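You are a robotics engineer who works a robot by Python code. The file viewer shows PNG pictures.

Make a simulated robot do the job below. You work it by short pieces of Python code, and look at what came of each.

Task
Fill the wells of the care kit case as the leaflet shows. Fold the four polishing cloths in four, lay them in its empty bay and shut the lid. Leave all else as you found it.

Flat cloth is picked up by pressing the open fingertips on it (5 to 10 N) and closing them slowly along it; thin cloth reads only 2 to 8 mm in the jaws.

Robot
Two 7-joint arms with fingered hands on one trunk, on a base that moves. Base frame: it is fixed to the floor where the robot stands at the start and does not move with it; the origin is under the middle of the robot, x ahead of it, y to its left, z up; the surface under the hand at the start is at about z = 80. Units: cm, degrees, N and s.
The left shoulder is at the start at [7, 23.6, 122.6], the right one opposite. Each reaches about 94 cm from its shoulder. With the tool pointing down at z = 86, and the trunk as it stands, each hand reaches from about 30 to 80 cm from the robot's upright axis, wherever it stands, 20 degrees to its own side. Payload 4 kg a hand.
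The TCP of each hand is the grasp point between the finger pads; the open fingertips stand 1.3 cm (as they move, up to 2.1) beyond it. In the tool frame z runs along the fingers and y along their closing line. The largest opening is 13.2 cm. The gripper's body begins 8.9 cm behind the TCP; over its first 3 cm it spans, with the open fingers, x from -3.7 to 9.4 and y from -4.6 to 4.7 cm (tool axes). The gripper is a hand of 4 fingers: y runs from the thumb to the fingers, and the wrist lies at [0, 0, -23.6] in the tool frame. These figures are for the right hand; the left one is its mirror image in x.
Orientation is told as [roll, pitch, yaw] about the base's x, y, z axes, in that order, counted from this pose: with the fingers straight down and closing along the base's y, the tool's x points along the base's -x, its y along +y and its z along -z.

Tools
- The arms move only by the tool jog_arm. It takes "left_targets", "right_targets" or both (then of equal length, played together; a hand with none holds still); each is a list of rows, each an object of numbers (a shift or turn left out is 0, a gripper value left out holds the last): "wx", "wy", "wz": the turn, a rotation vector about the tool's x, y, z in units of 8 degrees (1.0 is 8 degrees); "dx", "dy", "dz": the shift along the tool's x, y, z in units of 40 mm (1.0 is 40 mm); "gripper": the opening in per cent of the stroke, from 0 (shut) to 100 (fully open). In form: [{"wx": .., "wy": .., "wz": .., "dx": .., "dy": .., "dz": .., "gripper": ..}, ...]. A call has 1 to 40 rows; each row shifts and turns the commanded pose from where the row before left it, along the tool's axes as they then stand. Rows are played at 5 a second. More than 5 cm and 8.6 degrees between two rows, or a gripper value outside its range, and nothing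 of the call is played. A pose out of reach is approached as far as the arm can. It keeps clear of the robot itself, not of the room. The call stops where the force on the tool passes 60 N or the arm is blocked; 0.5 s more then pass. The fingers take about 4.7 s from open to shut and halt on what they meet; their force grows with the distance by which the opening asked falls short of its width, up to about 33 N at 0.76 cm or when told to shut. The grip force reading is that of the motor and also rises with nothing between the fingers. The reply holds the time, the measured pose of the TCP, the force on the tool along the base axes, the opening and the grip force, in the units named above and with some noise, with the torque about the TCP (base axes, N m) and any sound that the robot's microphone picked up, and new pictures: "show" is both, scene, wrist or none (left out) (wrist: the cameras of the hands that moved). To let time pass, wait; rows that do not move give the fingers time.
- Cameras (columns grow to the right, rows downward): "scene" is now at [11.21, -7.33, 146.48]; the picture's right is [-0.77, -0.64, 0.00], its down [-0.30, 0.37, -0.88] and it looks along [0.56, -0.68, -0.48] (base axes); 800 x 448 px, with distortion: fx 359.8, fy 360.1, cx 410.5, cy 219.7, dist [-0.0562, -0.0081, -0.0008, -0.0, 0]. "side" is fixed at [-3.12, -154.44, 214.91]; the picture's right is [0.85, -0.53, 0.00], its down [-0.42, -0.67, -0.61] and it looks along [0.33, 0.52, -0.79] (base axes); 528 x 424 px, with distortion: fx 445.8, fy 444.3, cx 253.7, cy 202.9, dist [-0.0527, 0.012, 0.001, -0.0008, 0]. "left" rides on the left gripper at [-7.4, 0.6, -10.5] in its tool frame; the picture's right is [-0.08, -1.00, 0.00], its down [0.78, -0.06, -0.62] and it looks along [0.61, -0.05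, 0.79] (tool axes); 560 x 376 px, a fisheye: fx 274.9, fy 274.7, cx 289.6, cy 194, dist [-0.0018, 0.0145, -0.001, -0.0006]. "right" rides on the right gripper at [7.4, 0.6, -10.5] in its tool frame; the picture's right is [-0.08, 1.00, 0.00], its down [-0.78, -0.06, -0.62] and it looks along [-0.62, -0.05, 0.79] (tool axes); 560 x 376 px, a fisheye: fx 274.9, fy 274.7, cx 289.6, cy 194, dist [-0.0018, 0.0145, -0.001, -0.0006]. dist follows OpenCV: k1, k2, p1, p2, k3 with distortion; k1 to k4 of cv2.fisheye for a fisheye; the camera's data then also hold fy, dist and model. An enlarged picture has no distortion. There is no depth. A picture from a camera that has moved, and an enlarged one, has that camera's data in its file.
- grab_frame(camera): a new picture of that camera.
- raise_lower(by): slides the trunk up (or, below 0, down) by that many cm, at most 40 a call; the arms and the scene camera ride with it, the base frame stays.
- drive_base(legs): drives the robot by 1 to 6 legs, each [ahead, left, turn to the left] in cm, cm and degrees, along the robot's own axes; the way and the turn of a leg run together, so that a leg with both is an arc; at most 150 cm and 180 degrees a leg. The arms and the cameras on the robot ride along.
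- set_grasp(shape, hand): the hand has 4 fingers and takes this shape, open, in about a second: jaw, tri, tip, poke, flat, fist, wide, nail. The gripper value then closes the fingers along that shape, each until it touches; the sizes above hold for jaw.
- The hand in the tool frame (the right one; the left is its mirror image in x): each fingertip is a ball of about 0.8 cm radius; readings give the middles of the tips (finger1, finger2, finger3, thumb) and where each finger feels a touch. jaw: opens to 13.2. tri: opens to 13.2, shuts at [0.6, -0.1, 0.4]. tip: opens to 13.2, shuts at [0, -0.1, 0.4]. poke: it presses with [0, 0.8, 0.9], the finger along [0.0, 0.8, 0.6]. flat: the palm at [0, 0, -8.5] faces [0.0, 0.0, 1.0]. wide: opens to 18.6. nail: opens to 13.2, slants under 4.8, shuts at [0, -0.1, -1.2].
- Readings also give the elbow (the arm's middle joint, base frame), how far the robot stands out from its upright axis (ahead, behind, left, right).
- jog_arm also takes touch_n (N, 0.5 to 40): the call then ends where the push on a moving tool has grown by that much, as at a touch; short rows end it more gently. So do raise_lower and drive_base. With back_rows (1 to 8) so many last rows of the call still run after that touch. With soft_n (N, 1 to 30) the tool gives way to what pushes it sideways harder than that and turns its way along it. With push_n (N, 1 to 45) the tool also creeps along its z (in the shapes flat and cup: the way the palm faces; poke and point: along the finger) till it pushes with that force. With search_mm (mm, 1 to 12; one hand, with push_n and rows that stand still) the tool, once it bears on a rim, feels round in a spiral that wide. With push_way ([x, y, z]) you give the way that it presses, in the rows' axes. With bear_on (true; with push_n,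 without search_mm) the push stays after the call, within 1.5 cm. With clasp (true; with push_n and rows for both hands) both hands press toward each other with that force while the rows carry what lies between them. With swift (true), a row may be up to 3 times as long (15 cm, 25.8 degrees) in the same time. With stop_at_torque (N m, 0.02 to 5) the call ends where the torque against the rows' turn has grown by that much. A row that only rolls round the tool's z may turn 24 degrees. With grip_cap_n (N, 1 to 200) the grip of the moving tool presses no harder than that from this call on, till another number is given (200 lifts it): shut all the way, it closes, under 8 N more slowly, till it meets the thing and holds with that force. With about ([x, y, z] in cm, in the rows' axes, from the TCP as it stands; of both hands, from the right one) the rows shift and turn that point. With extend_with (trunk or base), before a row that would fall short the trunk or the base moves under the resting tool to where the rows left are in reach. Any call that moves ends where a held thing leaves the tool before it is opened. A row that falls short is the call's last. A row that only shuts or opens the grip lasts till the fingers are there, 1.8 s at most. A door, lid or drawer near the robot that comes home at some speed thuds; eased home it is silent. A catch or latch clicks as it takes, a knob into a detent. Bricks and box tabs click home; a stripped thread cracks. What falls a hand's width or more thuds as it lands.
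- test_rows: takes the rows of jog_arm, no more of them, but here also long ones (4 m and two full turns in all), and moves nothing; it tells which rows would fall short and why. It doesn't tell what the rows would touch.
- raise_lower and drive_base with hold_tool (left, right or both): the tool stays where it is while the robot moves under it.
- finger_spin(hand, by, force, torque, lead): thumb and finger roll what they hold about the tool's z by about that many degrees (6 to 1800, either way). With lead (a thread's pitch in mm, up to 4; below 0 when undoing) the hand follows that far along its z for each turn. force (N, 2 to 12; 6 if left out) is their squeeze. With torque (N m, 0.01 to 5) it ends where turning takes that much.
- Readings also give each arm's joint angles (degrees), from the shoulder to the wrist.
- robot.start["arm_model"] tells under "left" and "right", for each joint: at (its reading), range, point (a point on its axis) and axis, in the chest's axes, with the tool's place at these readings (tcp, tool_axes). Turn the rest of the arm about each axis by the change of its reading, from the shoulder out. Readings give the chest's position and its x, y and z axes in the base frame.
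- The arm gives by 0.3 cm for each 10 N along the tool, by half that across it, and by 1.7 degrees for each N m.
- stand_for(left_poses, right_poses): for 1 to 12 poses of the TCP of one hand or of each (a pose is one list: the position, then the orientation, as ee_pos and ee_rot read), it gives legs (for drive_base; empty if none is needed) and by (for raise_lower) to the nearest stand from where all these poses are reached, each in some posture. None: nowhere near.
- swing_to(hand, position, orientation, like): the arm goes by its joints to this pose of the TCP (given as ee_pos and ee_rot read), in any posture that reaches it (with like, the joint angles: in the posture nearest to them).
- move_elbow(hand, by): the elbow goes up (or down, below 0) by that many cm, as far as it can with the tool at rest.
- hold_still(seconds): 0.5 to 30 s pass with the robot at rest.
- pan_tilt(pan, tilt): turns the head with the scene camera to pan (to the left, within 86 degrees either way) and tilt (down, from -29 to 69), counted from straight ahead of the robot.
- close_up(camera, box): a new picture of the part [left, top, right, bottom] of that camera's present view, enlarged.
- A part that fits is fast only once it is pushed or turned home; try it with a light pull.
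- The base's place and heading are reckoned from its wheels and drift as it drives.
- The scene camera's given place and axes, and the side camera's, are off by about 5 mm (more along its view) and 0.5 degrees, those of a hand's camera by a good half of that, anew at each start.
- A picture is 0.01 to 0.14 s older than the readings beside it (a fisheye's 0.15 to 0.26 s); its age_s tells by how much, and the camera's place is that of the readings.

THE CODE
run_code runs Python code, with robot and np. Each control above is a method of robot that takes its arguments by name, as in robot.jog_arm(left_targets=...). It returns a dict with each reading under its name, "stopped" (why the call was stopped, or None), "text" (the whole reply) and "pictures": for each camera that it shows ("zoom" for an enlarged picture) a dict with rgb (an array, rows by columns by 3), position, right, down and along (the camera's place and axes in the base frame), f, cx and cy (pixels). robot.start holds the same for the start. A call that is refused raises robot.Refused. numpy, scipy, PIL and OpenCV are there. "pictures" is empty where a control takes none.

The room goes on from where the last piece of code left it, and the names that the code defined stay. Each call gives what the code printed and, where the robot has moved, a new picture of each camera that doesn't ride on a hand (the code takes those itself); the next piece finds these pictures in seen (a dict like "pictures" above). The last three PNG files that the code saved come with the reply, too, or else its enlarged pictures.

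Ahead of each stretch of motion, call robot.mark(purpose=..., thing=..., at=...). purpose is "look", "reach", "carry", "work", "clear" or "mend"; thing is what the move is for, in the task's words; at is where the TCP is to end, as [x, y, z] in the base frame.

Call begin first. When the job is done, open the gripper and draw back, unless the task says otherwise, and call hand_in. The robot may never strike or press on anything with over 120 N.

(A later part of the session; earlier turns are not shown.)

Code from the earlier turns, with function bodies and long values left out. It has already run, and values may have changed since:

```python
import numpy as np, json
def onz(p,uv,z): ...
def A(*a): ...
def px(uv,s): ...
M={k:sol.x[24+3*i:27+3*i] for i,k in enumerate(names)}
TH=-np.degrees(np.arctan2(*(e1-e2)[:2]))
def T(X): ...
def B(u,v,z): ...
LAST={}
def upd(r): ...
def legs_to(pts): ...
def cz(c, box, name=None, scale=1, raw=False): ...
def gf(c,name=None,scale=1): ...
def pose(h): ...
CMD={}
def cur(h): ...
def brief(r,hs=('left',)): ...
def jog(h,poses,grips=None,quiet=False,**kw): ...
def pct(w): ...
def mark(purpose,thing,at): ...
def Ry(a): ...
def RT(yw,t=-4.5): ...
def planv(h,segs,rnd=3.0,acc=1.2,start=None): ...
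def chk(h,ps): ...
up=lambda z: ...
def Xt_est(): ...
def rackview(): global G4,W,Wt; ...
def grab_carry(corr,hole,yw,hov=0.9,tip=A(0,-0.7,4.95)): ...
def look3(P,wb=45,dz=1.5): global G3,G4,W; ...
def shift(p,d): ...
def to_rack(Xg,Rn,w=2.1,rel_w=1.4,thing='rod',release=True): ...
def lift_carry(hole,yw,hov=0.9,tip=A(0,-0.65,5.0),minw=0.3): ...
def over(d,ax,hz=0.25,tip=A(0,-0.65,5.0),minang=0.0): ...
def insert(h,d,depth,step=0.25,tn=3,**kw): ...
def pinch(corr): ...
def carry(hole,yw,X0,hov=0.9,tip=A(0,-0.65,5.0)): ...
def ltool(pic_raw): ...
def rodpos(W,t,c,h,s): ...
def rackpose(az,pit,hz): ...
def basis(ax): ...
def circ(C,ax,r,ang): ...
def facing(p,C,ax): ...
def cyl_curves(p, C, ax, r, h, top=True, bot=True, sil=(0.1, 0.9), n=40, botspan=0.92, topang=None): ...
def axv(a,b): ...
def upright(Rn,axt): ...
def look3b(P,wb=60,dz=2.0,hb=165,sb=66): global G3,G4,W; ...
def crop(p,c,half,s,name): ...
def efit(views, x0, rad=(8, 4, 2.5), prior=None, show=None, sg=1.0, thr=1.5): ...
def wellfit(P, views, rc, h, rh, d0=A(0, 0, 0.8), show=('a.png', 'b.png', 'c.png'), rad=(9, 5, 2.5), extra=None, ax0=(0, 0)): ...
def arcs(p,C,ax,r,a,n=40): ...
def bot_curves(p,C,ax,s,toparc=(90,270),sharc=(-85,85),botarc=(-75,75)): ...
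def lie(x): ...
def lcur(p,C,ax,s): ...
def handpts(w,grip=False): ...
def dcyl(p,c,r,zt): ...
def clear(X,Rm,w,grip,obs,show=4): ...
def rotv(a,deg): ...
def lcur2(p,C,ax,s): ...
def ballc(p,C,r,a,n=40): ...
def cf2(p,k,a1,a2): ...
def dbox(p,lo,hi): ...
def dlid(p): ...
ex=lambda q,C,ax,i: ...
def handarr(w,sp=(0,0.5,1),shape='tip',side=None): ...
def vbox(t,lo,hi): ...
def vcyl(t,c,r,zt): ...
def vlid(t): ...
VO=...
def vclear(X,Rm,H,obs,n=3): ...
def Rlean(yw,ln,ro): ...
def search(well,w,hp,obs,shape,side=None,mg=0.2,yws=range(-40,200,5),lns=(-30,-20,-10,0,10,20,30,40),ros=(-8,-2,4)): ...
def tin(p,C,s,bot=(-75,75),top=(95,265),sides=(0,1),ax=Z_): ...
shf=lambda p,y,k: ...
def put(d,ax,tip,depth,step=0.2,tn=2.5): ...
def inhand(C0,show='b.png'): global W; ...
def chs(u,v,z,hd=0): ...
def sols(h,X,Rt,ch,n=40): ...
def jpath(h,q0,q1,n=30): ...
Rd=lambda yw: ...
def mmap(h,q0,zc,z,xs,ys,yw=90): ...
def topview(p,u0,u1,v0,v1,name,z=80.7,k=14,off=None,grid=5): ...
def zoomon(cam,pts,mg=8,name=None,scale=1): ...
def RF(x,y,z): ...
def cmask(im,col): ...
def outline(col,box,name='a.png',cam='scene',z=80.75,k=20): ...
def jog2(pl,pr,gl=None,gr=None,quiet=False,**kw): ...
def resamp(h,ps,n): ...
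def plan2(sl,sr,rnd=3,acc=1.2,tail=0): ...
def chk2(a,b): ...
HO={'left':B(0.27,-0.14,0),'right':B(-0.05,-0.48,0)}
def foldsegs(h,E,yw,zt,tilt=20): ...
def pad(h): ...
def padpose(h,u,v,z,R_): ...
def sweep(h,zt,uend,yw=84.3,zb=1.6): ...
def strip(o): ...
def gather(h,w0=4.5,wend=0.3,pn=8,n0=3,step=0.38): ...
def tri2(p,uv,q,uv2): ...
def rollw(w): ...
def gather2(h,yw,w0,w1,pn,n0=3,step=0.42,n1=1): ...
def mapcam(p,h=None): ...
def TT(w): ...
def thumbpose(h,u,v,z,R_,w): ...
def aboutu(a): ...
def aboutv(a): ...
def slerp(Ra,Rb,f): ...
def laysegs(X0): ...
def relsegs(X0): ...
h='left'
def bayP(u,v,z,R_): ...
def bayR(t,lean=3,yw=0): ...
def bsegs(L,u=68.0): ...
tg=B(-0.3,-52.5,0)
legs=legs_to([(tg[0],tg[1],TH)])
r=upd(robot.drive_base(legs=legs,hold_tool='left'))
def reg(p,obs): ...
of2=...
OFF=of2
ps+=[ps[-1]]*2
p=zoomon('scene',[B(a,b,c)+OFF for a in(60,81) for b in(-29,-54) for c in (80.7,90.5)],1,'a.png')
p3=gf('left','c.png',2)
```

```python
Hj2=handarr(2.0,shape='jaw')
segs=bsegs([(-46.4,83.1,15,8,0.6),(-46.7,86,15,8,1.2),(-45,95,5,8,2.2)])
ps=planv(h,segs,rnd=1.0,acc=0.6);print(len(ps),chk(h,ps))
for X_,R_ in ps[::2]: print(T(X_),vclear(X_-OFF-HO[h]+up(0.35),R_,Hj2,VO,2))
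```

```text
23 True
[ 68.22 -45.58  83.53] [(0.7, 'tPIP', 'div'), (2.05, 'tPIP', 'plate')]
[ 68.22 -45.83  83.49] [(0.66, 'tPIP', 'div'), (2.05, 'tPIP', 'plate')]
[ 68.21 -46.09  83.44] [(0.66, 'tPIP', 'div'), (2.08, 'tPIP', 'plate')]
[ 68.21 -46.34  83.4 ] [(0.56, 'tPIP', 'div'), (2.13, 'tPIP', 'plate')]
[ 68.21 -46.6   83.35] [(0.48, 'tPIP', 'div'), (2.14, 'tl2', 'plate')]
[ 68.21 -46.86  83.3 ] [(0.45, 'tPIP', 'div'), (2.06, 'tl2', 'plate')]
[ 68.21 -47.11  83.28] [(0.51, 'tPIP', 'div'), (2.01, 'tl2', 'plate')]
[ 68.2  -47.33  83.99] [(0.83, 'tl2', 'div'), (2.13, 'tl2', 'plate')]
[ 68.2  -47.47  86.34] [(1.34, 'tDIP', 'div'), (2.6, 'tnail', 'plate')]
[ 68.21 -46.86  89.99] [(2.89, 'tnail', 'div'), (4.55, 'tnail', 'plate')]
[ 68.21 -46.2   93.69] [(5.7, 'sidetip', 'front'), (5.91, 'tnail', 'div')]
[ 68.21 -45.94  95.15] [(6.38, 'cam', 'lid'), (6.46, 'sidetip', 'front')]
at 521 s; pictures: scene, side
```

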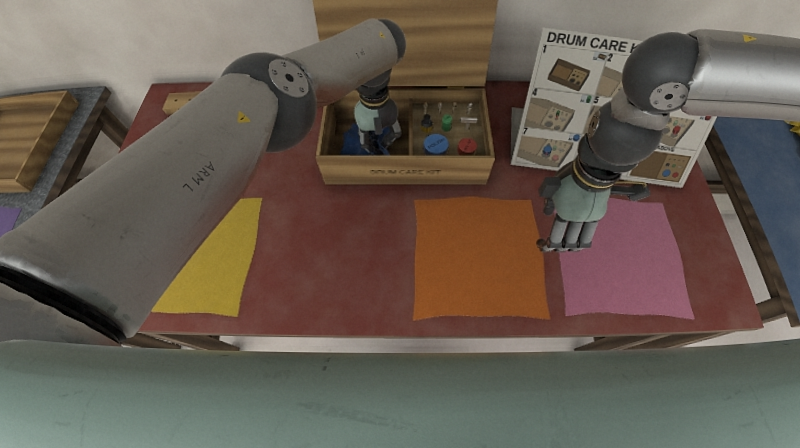

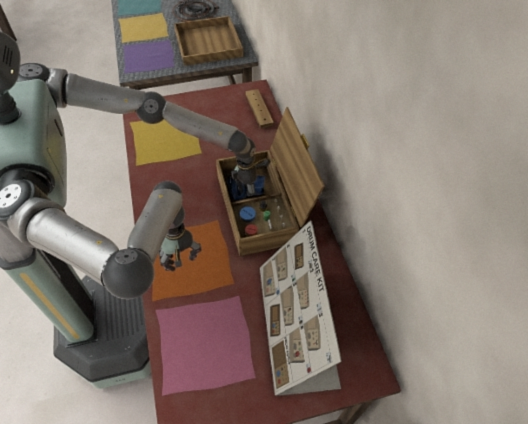

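```python
print([T(onz(p3,px(uv,2),87.65)-OFF-HO[h]) for uv in((1010,362),(930,485),(1100,200))])
segs=bsegs([(-45.6,83.2,15,8,1.5),(-45.9,86,15,8,1.2),(-44.5,96,5,8,2.4)])
ps=planv(h,segs,rnd=1.0,acc=0.8);ps=[cur(h)]+ps+[ps[-1]]*2;print(len(ps),min(vclear(X_-OFF-HO[h]+up(0.35),R_,Hj2,VO,1) for X_,R_ in ps));assert chk(h,ps)
mark('clear','blue polishing cloth',ps[-1][0])
jog(h,ps,[pct(2.0)]+[None]*(len(ps)-1),grip_cap_n=200)
p=zoomon('scene',[B(a,b,c)+OFF for a in(60,81) for b in(-29,-54) for c in (80.7,90.5)],1,'a.png')
p2=zoomon('side',[B(a,b,c) for a in(58,80) for b in(-31,-53) for c in (81,90)],2,'b.png',2)
p3=gf('left','c.png',2)
```

```text
[array([ 72.65, -51.79,  87.65]), array([ 69.53, -51.86,  87.65]), array([ 76.09, -51.97,  87.65])]
18 [(0.73, 'tPIP', 'div')]
t=525.1 stopped=None
 left T=[ 68.22 -45.28  96.15] rot=[-5.5  -3.    7.83] F=[-0.41  0.29  0.5 ] w=2.02 gf=0.1 q=[  95    5 -117   51  -65   20 -122]
 left joints allow a turn about the tool's z of: [70.0, -310.0]
at 525 s; pictures: scene, side, a.png, b.png, c.png
```

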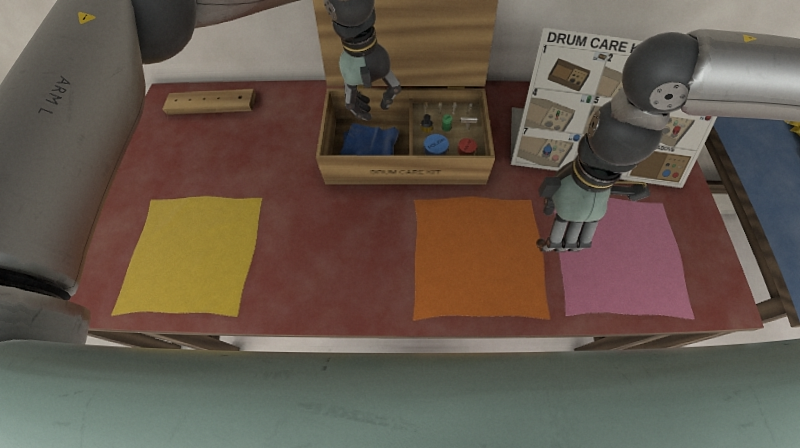

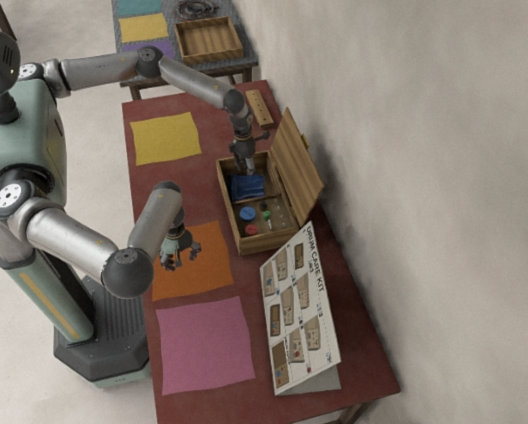

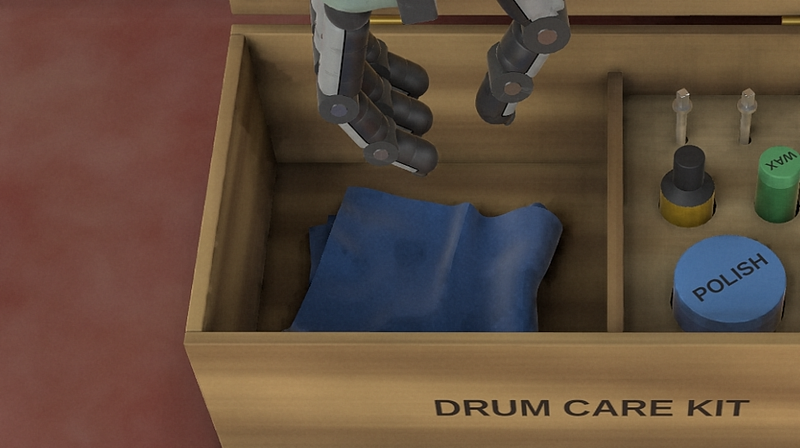

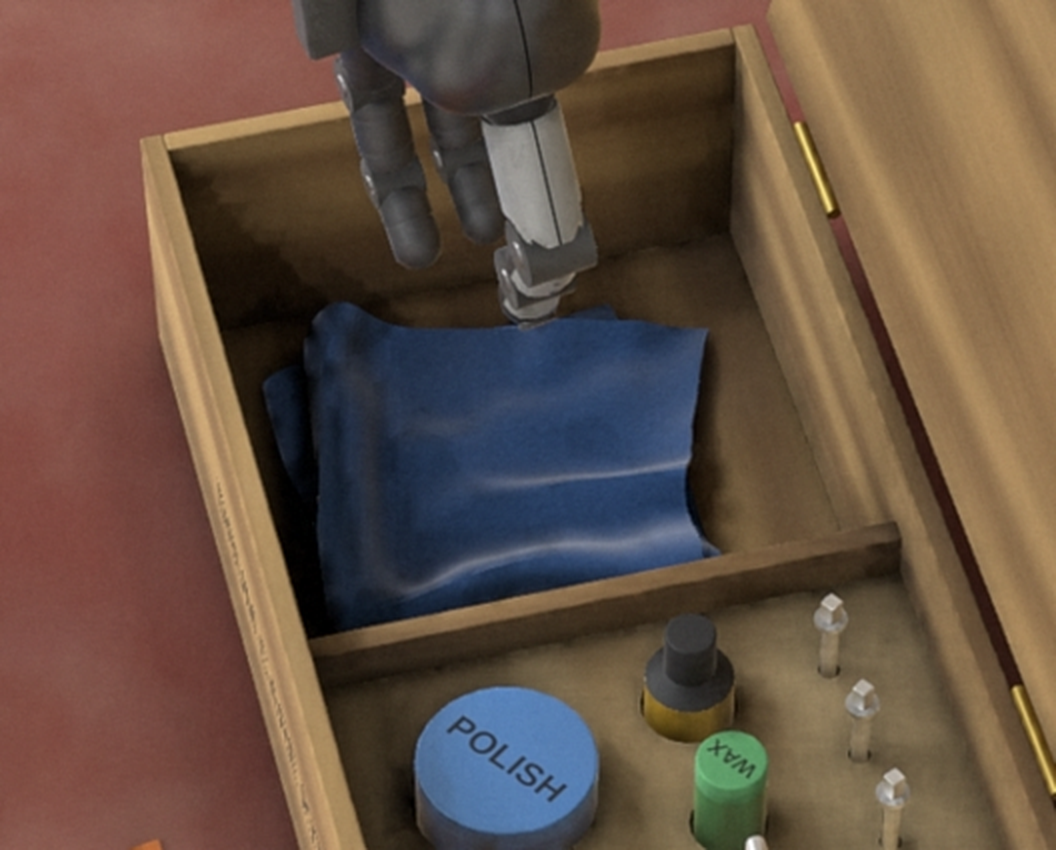

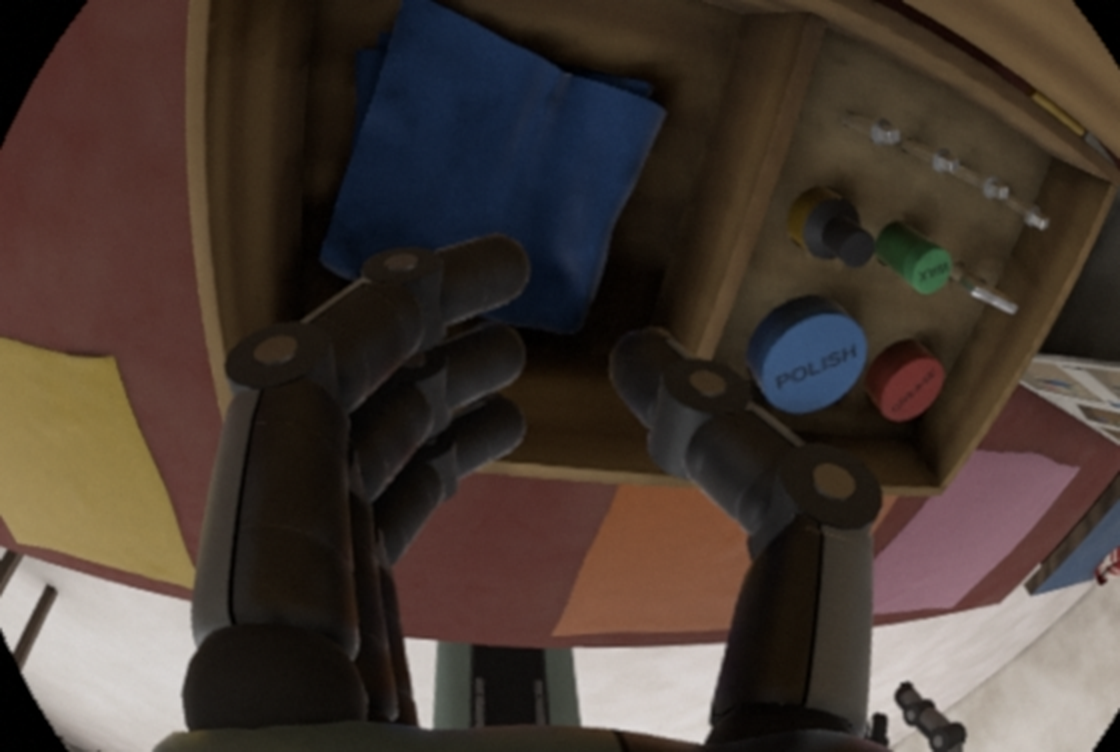

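```python
oo,cc=outline('orange',(24,58,-83,-48),'a.png')
```

```text
orange corners NL,NR,FR,FL [[27.3, -52.0], [27.4, -78.6], [54.3, -79.0], [54.4, -52.4]] area 709
at 525 s; pictures: a.png
```

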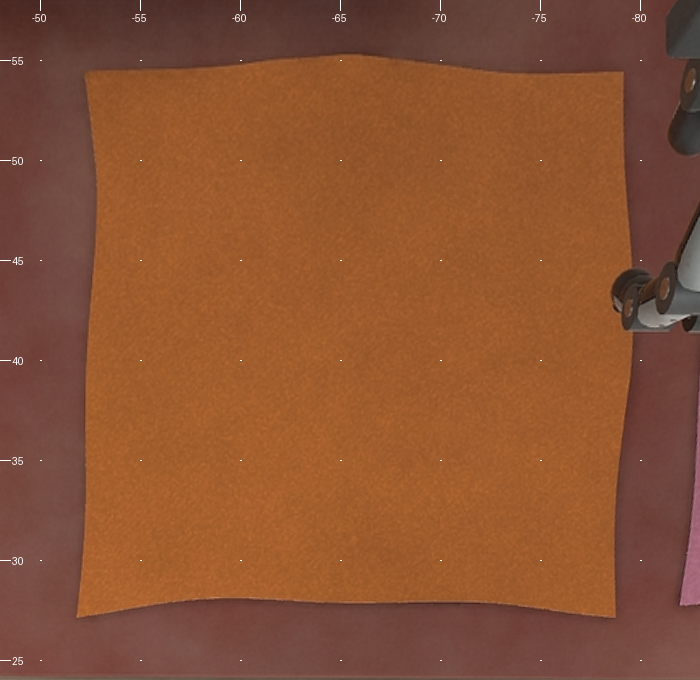

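```python
def gather22(yw,w0,w1,pn,n0=3,step=0.45):
    n=int(np.ceil((w0-w1)/step));W=list(np.linspace(w0,w1,n+1)[1:]);o=[]
    for h_ in('left','right'):
        X,_=cur(h_);o.append([(X,RT(yw,rollw(w0)))]*n0+[(X,RT(yw,rollw(w))) for w in W])
    r=jog2(o[0],o[1],[None]*n0+[pct(w) for w in W],push_n=pn);print(LAST['left_fingertips'],LAST['right_fingertips']);return r
def shut22(yw,cap=2.5,n=7,dz=0.5):
    R_=RT(yw,-1.0);o=[[(pose(h_)[0]+up(dz),R_)]*n for h_ in('left','right')]
    r=jog2(o[0],o[1],[None,0]+[None]*(n-2),grip_cap_n=cap);print(LAST['left_fingertips'],LAST['right_fingertips']);CMD.clear();return r
yw1=89.6;w0=6.0;R1=RT(yw1,rollw(w0))
XL=B(41.15,-55.3,81.8)+OFF+HO['left'];XR=B(41.0,-76.6,81.75)+OFF+HO['right']
pl,pr=plan2([(B(50,-52,96)+OFF,RT(60,0),4.4),(XL+up(3.5),R1,3.5),(XL,R1,1.0)],[(XR+up(3.5),R1,2.0),(XR,R1,0.6)],rnd=2.5);print(len(pl),chk2(pl,pr))
Hj6=handarr(6.0,shape='jaw');print(min(vclear(X_-OFF-HO['left']+up(0.35),R_,Hj6,VO,1) for X_,R_ in pl))
```

```text
18 True
[(4.26, 'sidenail', 'front')]
at 525 s; pictures: scene, side
```

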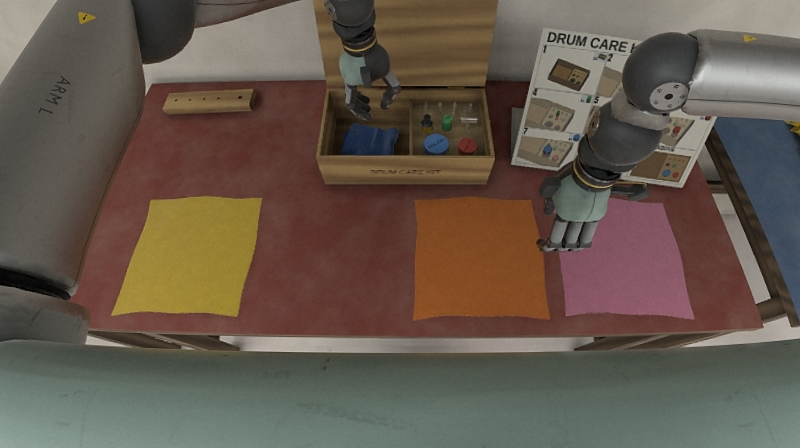

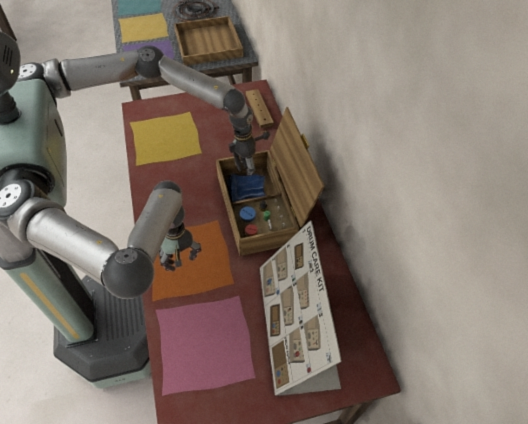

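```python
mark('reach','orange polishing cloth',XL)
jog2(pl,pr,[pct(w0)]+[None]*(len(pl)-1),grip_cap_n=200)
mark('work','orange polishing cloth',XL)
gather22(yw1,w0,1.2,5,n0=4)
p=zoomon('scene',[B(a,b,80.7)+OFF for a in(26,56) for b in(-48,-84)],2,'a.png')
p3=gf('left','b.png',2);p4=gf('right','c.png',2)
```

```text
t=529.1 stopped=None
 left T=[ 41.34 -56.17  81.83] rot=[ 1.2   0.   89.43] F=[-0.12  0.38  0.1 ] w=5.95 gf=0.1 q=[  80    2 -114   89  -65   -9   -3]
 right T=[ 40.95 -77.97  81.68] rot=[ 1.   -0.1  89.53] F=[-0.25  0.45  0.4 ] w=5.92 gf=0.0 q=[  85   47 -123  110  -57  -14  -30]
 left joints allow a turn about the tool's z of: [190.0, -180.0]
 right joints allow a turn about the tool's z of: [210.0, -150.0]
t=532.6 stopped=None
 left T=[ 41.28 -56.13  81.56] rot=[ 2.9   0.   89.33] F=[-0.02  0.73  7.4 ] w=0.58 gf=4.9 q=[  80    2 -114   87  -65   -7   -5]
 right T=[ 40.8  -77.89  81.34] rot=[ 2.7  -0.2  89.63] F=[-1.67  0.62  8.7 ] w=0.74 gf=5.4 q=[  84   46 -123  108  -57  -12  -30]
 left joints allow a turn about the tool's z of: [190.0, -180.0]
 right joints allow a turn about the tool's z of: [210.0, -150.0]
[[-2.27, 0.66, 0.29], [-0.05, 1.07, 0.44], [2.27, 0.59, 0.27], [-0.08, -0.15, -0.2]] [[2.35, 0.69, 0.22], [0.01, 1.21, 0.2], [-2.27, 0.66, 0.32], [-0.07, -0.1, -0.24]]
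at 533 s; pictures: scene, side, a.png, b.png, c.png
```

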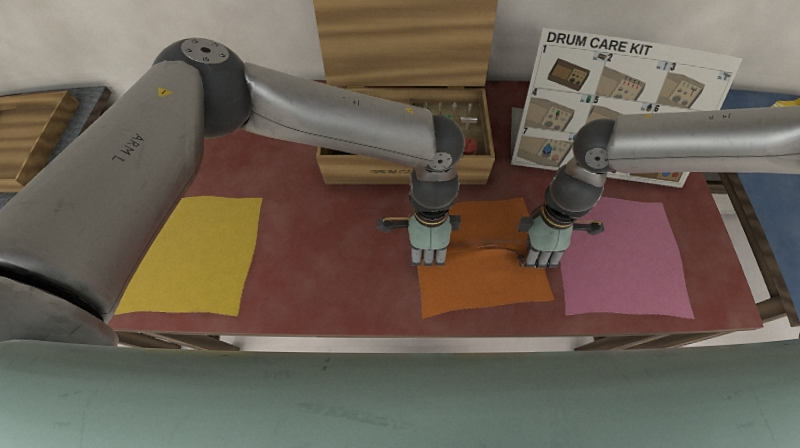

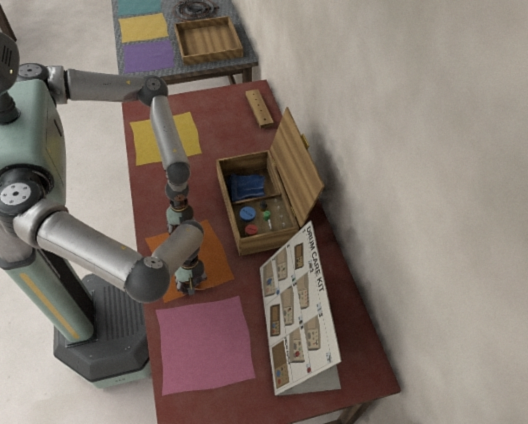

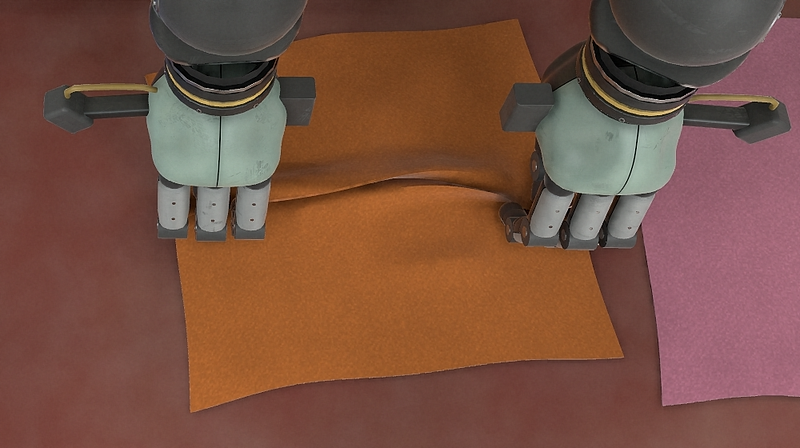

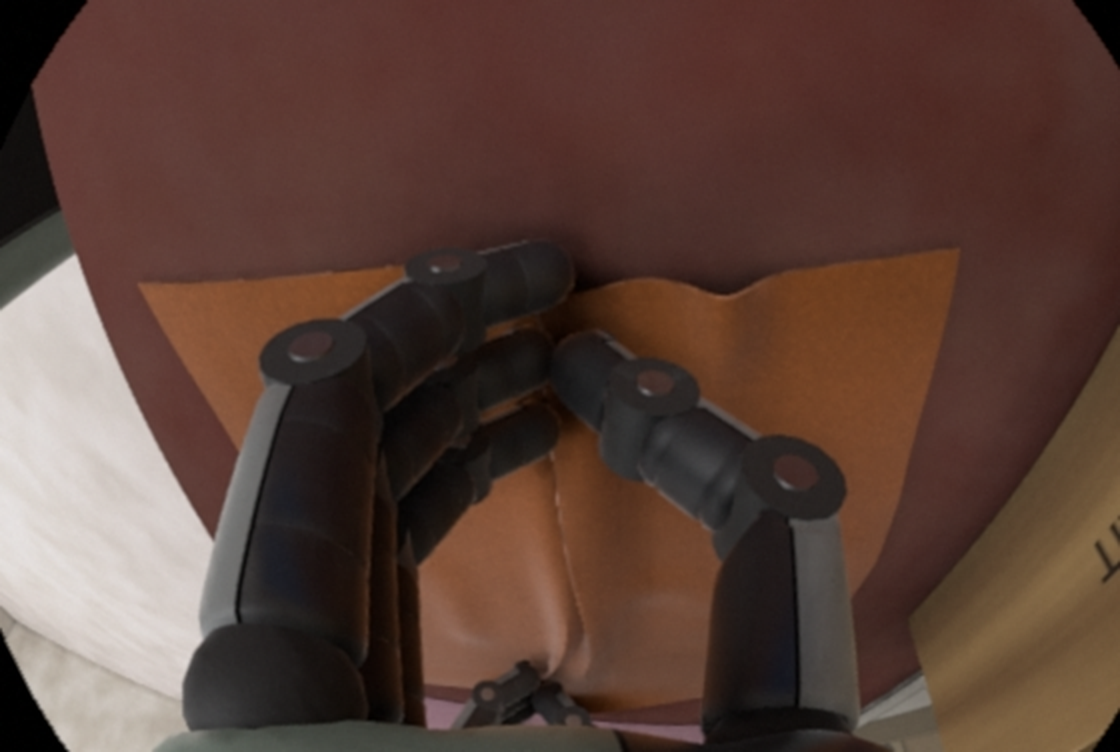

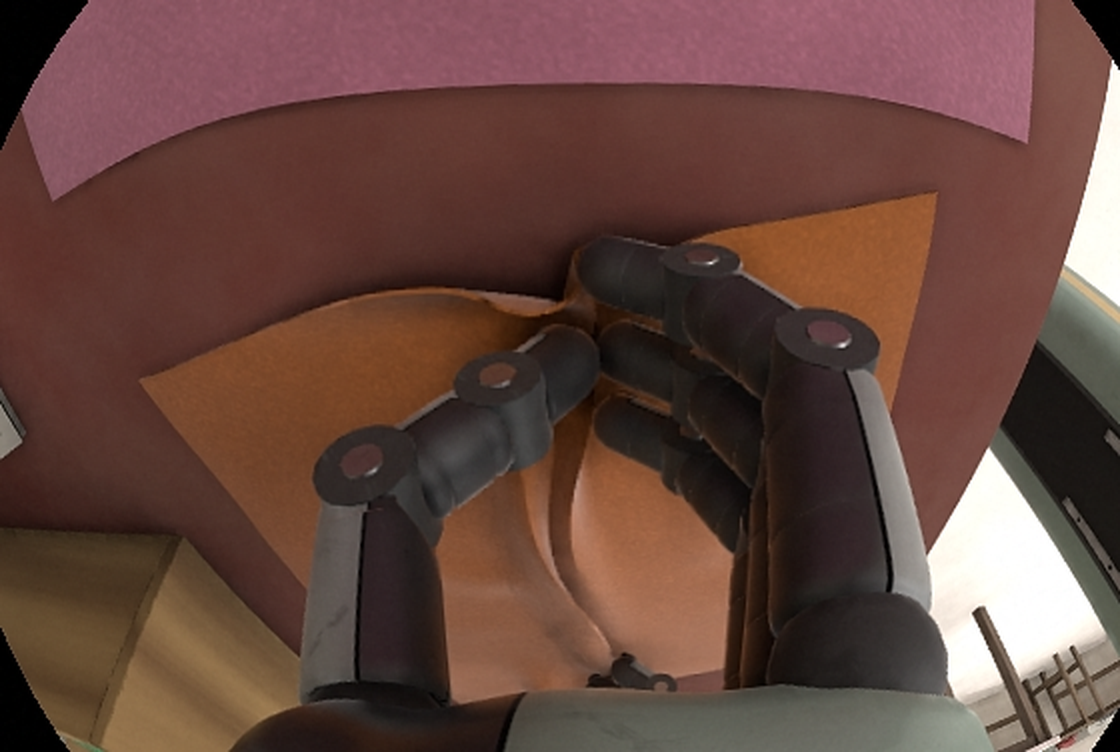

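```python
pc=mapcam(p)
for n,uv in dict(NL=(191,410),NR=(622,357),FR=(518,18),FL=(147,75)).items(): print(n,T(onz(pc,uv,80.75)))
q=cz('left',[230,110,380,250],'b.png',2);q=cz('right',[230,110,350,260],'c.png',2)
q=zoomon('scene',[B(a,b,80.7)+OFF for a in(37,46) for b in(-56,-77)],2,'a.png')
```

```text
NL [ 27.51 -53.63  80.75]
NR [ 30.66 -80.13  80.75]
FR [ 55.04 -77.38  80.75]
FL [ 50.48 -50.96  80.75]
at 533 s; pictures: b.png, c.png, a.png
```

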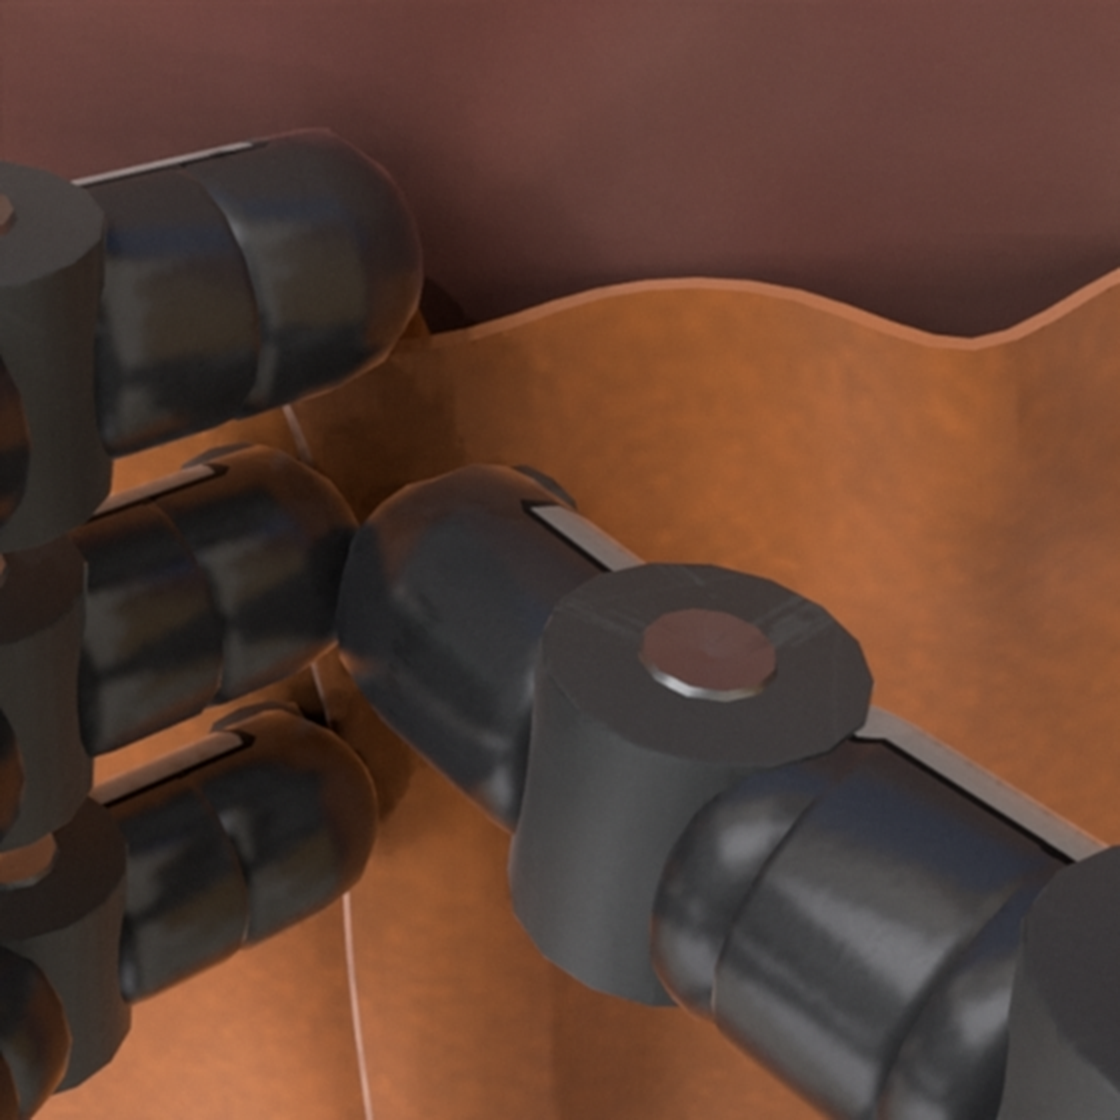

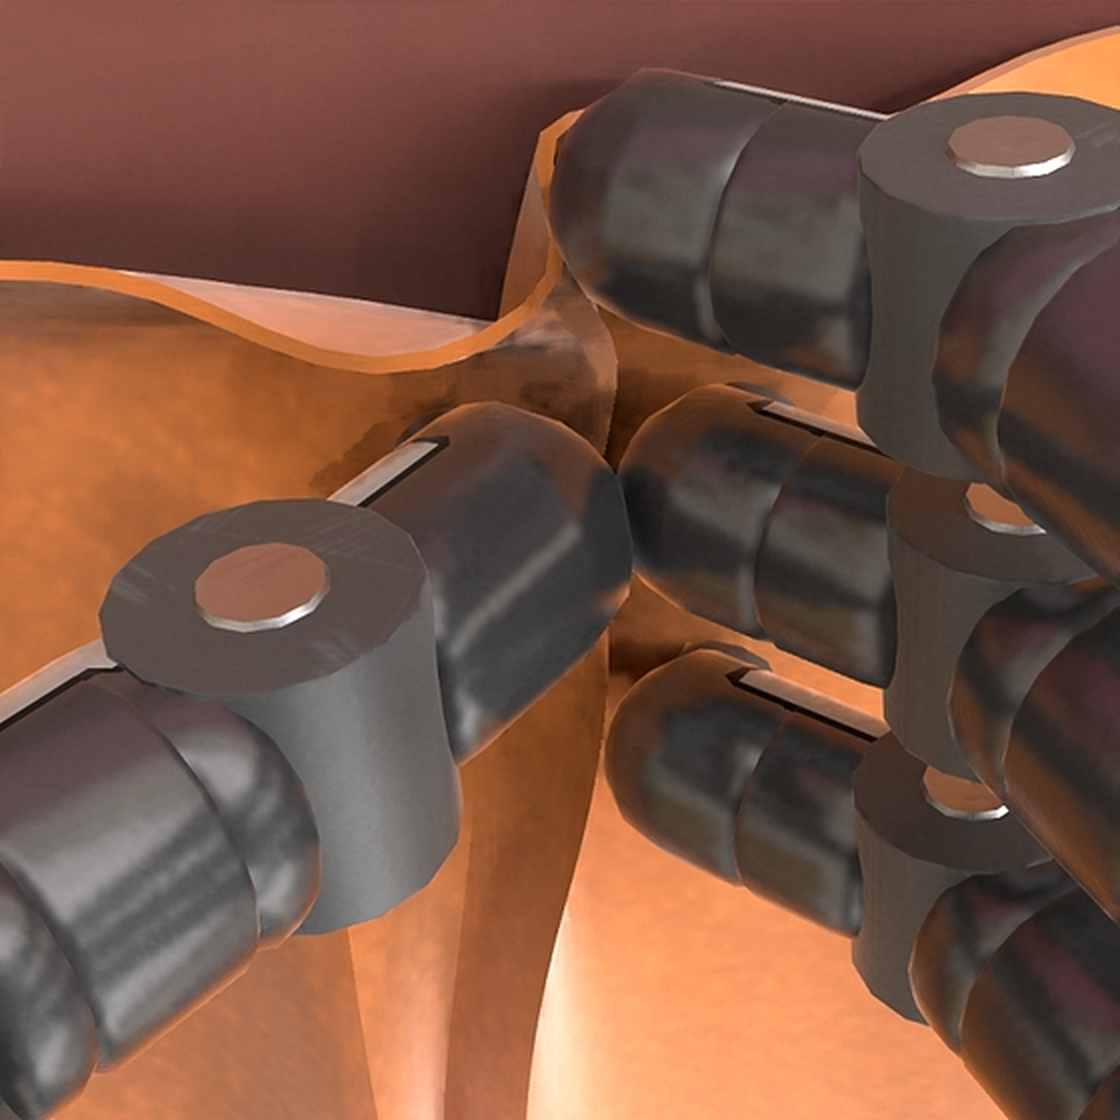

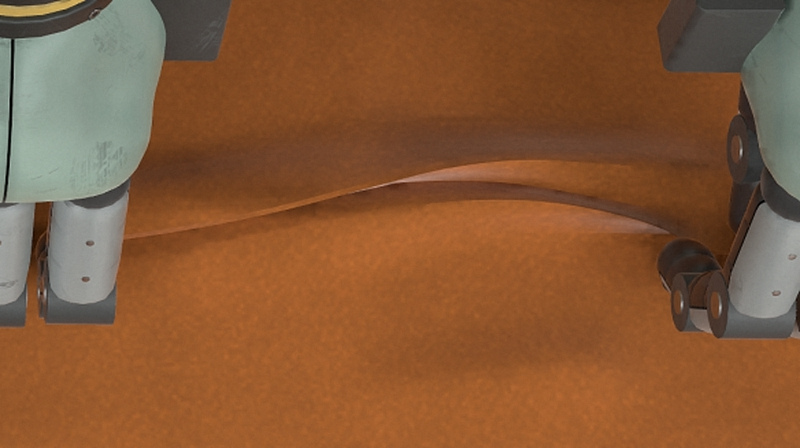

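```python
CMD.clear();yw1=98.0;w0=4.5;R1=RT(yw1,-5)
XL0,RL0=pose('left');XR0,RR0=pose('right')
XL=B(39.3,-55.4,84.2)+OFF+HO['left'];XR=B(42.6,-75.9,84.2)+OFF+HO['right']
pl,pr=plan2([(XL0+up(2.4),RL0,0.7),(XL,R1,0.9)],[(XR0+up(2.4),RR0,0.7),(XR,R1,0.9)],rnd=0.7,tail=2);print(len(pl),chk2(pl,pr))
mark('mend','orange polishing cloth',XL)
jog2(pl,pr,[None,pct(w0)]+[None]*(len(pl)-2))
p=zoomon('scene',[B(a,b,80.7)+OFF for a in(26,56) for b in(-48,-84)],2,'a.png')
p3=gf('left','b.png',2);p4=gf('right','c.png',2)
```

```text
12 True
t=535.8 stopped=None
 left T=[ 39.59 -56.44  83.89] rot=[ 4.7   0.2  98.13] F=[-0.32  0.    0.5 ] w=4.48 gf=0.1 q=[  80    4 -110   92  -68   -6    6]
 right T=[ 42.67 -77.31  83.96] rot=[ 4.8   0.4  97.83] F=[ 0.22 -0.03  0.2 ] w=4.38 gf=0.1 q=[  88   43 -121  106  -62   -7  -36]
 left joints allow a turn about the tool's z of: [200.0, -170.0]
 right joints allow a turn about the tool's z of: [210.0, -140.0]
at 536 s; pictures: scene, side, a.png, b.png, c.png
```

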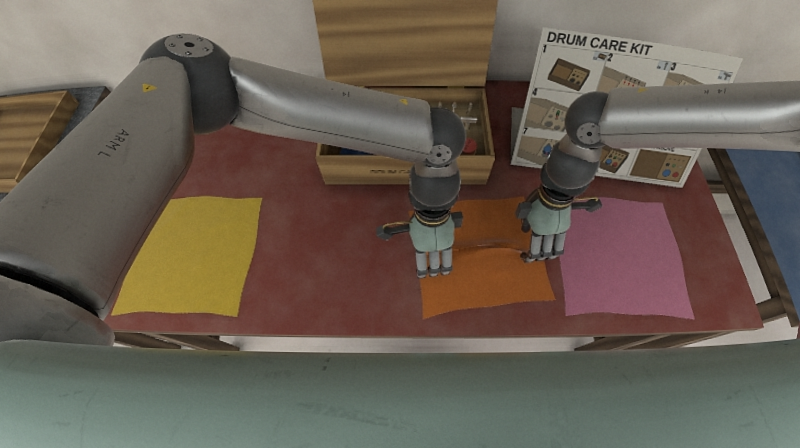

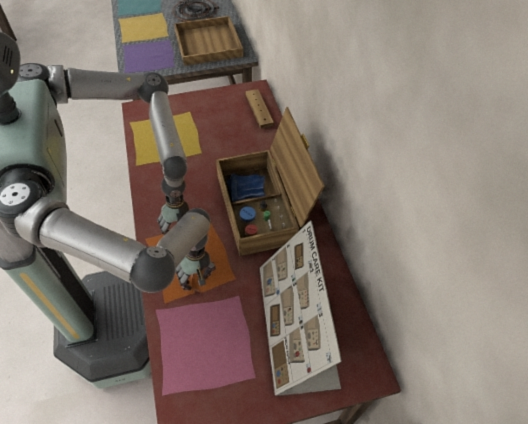

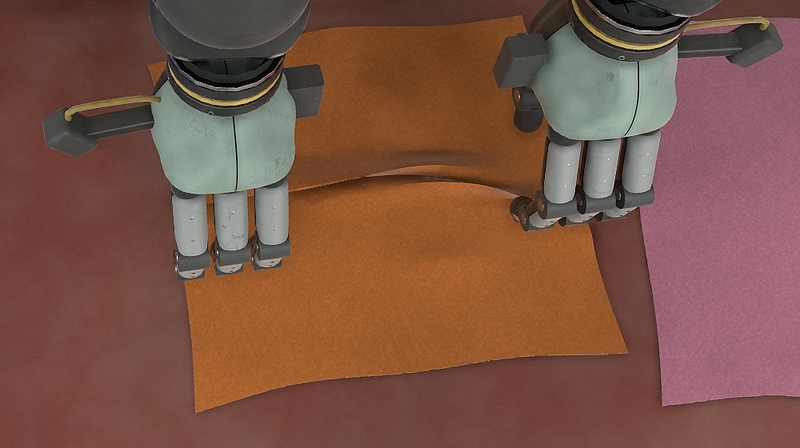

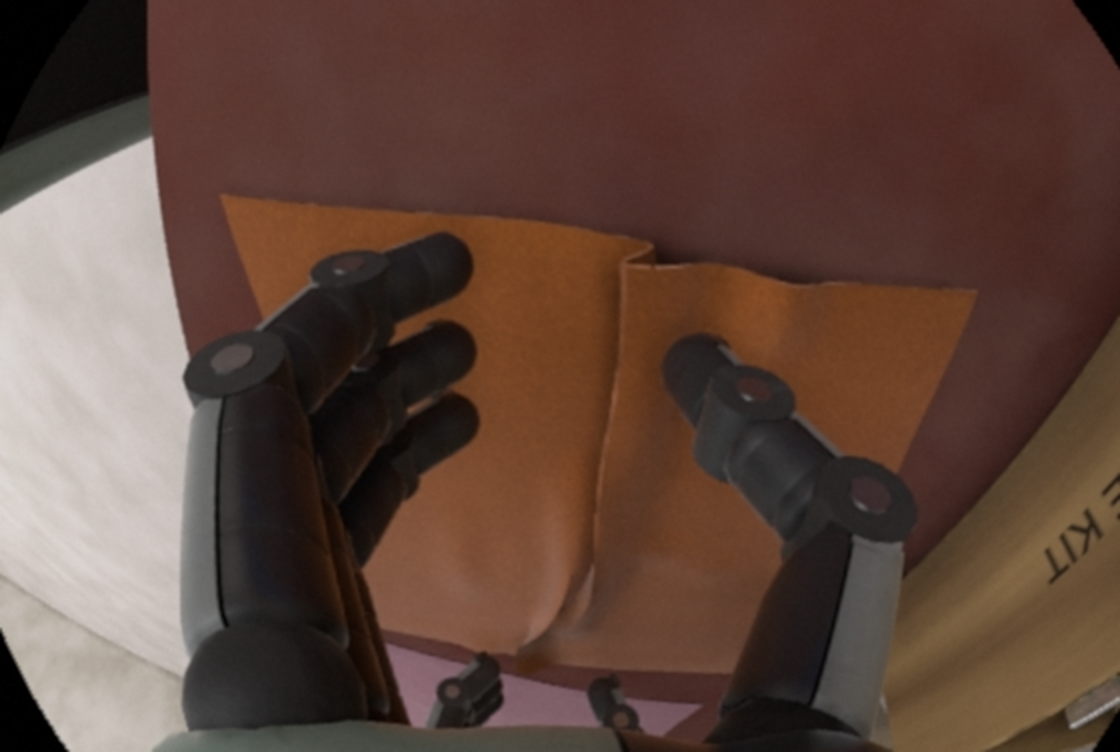

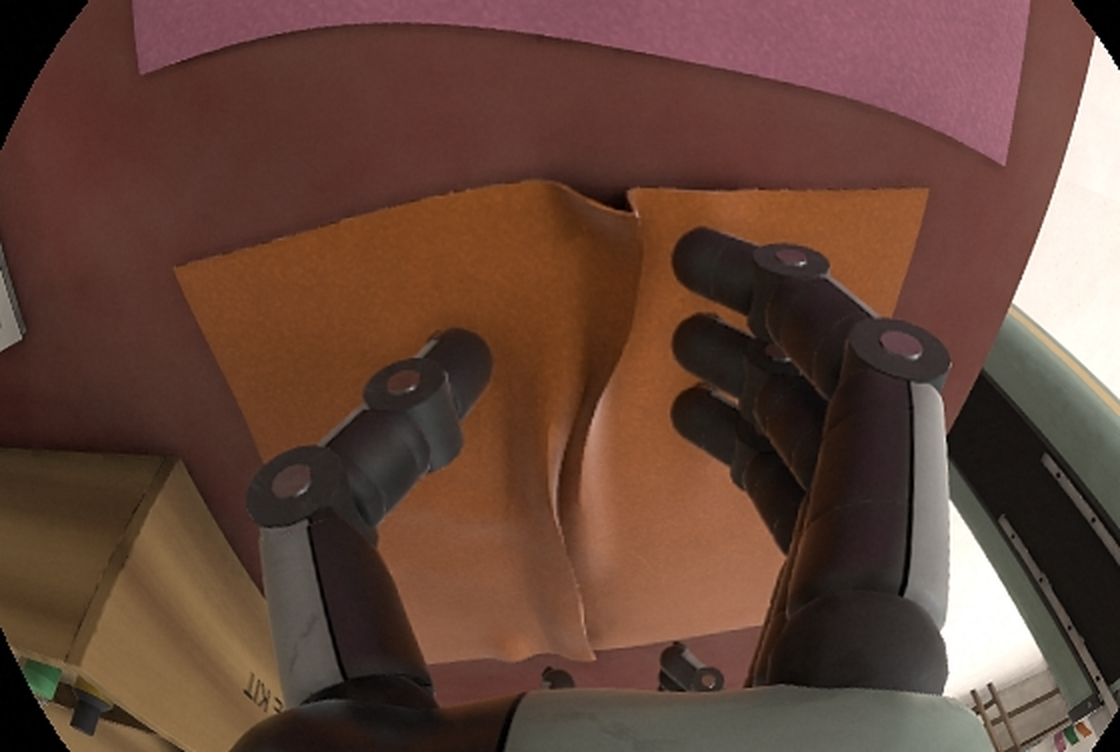

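```python
def inhand(h,pic,uv,z=80.4):
    X,Rm=pose(h);P=onz(pic,px(uv,2),z);yw_=np.arctan2(Rm[1,1],Rm[0,1]);ey=A(np.cos(yw_),np.sin(yw_),0);ex=A(-ey[1],ey[0],0);return A((P-X)@ex,(P-X)@ey).round(2)
for n,uv in dict(NL=(221,195),N2=(258,310),FL=(977,291),F2=(935,390),crest=(620,350),side=(500,216),side2=(850,284)).items(): print('L',n,inhand('left',p3,uv))
for n,uv in dict(NR=(929,188),N2=(905,285),FR=(174,268),F2=(225,385),crest=(635,290),side=(750,190),side2=(450,192)).items(): print('R',n,inhand('right',p4,uv))
for h_ in('left','right'): print(T(A(*LAST[h_+'_torque'])),T(A(*LAST[h_+'_force'])))
```

```text
L NL [-2.86 11.51]
L N2 [ 1.39 11.02]
L FL [ -2.48 -12.37]
L F2 [  1.47 -12.62]
L crest [ 1.55 -1.42]
L side [-2.38  2.3 ]
L side2 [-1.79 -7.81]
R NR [ 3.02 11.97]
R N2 [-0.57 11.74]
R FR [  3.43 -12.27]
R F2 [ -1.23 -12.41]
R crest [0.08 2.  ]
R side [2.98 5.48]
R side2 [ 3.79 -2.83]
[ 0.02 -0.05 -0.02] [-0.32  0.    0.5 ]
[0.01 0.03 0.01] [ 0.22 -0.03  0.2 ]
at 536 s; pictures: none, as the robot has not moved
```

```python
def share(h,w):
    X,Rm=pose(h);F=A(*LAST[h+'_force']);Tq=A(*LAST[h+'_torque']);ey=Rm[:,1]
    y=np.cross(up(1),Tq*100)@ey/max(F[2],0.5)*-1
    print(h,'Fz',F[2],'Fy',round(F@ey,1),'centre of pressure along y',round(y,2),'of +-',round((w+1.9)/2,1),LAST[h+'_fingertips']);return y
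CMD.clear();XL0,_=pose('left');XR0,_=pose('right')
RLl=RT(yw1,-0.8);RRl=RT(yw1,-2.4)
XL=XL0+B(0.55,-0.5,0);XL[2]=81.8;XR=XR0.copy();XR[2]=81.75
pl,pr=plan2([(XL+up(1),RLl,1.0),(XL,RLl,0.7)],[(XR+up(1),RRl,1.0),(XR,RRl,0.7)],rnd=0.7)
mark('mend','orange polishing cloth',XL)
jog2(pl,pr,quiet=True)
jog2([(XL,RLl)]*6,[(XR,RRl)]*6,push_n=9)
for h_ in('left','right'): share(h_,4.5);print(T(A(*LAST[h_+'_torque'])))
```

```text
t=538.9 stopped=None
 left T=[ 40.15 -56.89  81.68] rot=[ 0.5  -0.2  98.13] F=[-0.09  0.6   9.3 ] w=4.45 gf=0.1 q=[  78    1 -113   90  -67  -11    7]
 right T=[ 42.69 -77.26  81.71] rot=[ 2.   -0.2  97.93] F=[-1.48  0.37 10.2 ] w=4.42 gf=0.0 q=[  85   44 -122  106  -58  -11  -38]
 left_touch: [-, -, -, [0.52, -3.4, 1.35]]
 left joints allow a turn about the tool's z of: [200.0, -170.0]
 right joints allow a turn about the tool's z of: [220.0, -140.0]
left Fz 9.3 Fy 0.1 centre of pressure along y 3.02 of +- 3.2 [[-2.23, 3.04, 0.53], [-0.08, 3.04, 0.59], [2.31, 3.06, 0.41], [0.03, -3.23, 0.36]]
[-0.   -0.28 -0.01]
right Fz 10.2 Fy 1.8 centre of pressure along y 3.22 of +- 3.2 [[2.24, 3.05, 0.49], [0.04, 2.98, 0.53], [-2.33, 3.09, 0.58], [0.0, -3.12, 0.43]]
[-0.04 -0.34  0.02]
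at 539 s; pictures: scene, side
```

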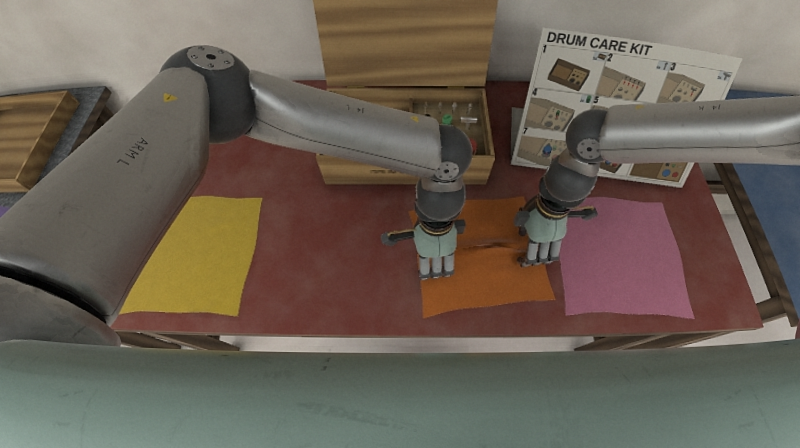

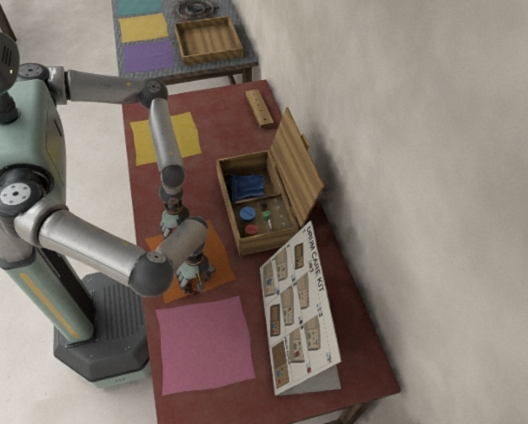

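```python
def share(h,w):
    X,Rm=pose(h);F=A(*LAST[h+'_force']);Tq=A(*LAST[h+'_torque']);ey=Rm[:,1]
    y=np.cross(up(1),Tq*100)@ey/max(F[2],0.5)
    print(h,'Fz',F[2],'Fy',round(F@ey,1),'centre of pressure along y',round(y,2),'of +-',round((w+1.9)/2,1),LAST[h+'_fingertips']);return y
p=zoomon('scene',[B(a,b,80.7)+OFF for a in(25,35) for b in(-50,-84)],2);im=topview(p,24,36,-84,-50,'a.png',z=80.75,k=28,grid=2)
m=cmask(im,'orange');k=28
for v in(-54.5,-56.3,-58.6,-75.3,-77.6,-79.5):
    col=m[:,int((-50-v)*k)];print(v,round(36-np.nonzero(col)[0].max()/k,2))
for u in(30,32,33):
    row=m[int((36-u)*k)];nz=np.nonzero(row)[0];print(u,round(-50-nz.min()/k,2),round(-50-nz.max()/k,2))
```

```text
-54.5 27.71
-56.3 28.21
-58.6 28.89
-75.3 30.89
-77.6 30.93
-79.5 30.96
30 -53.86 -68.46
32 -53.75 -80.29
33 -53.68 -80.11
at 539 s; pictures: a.png
```

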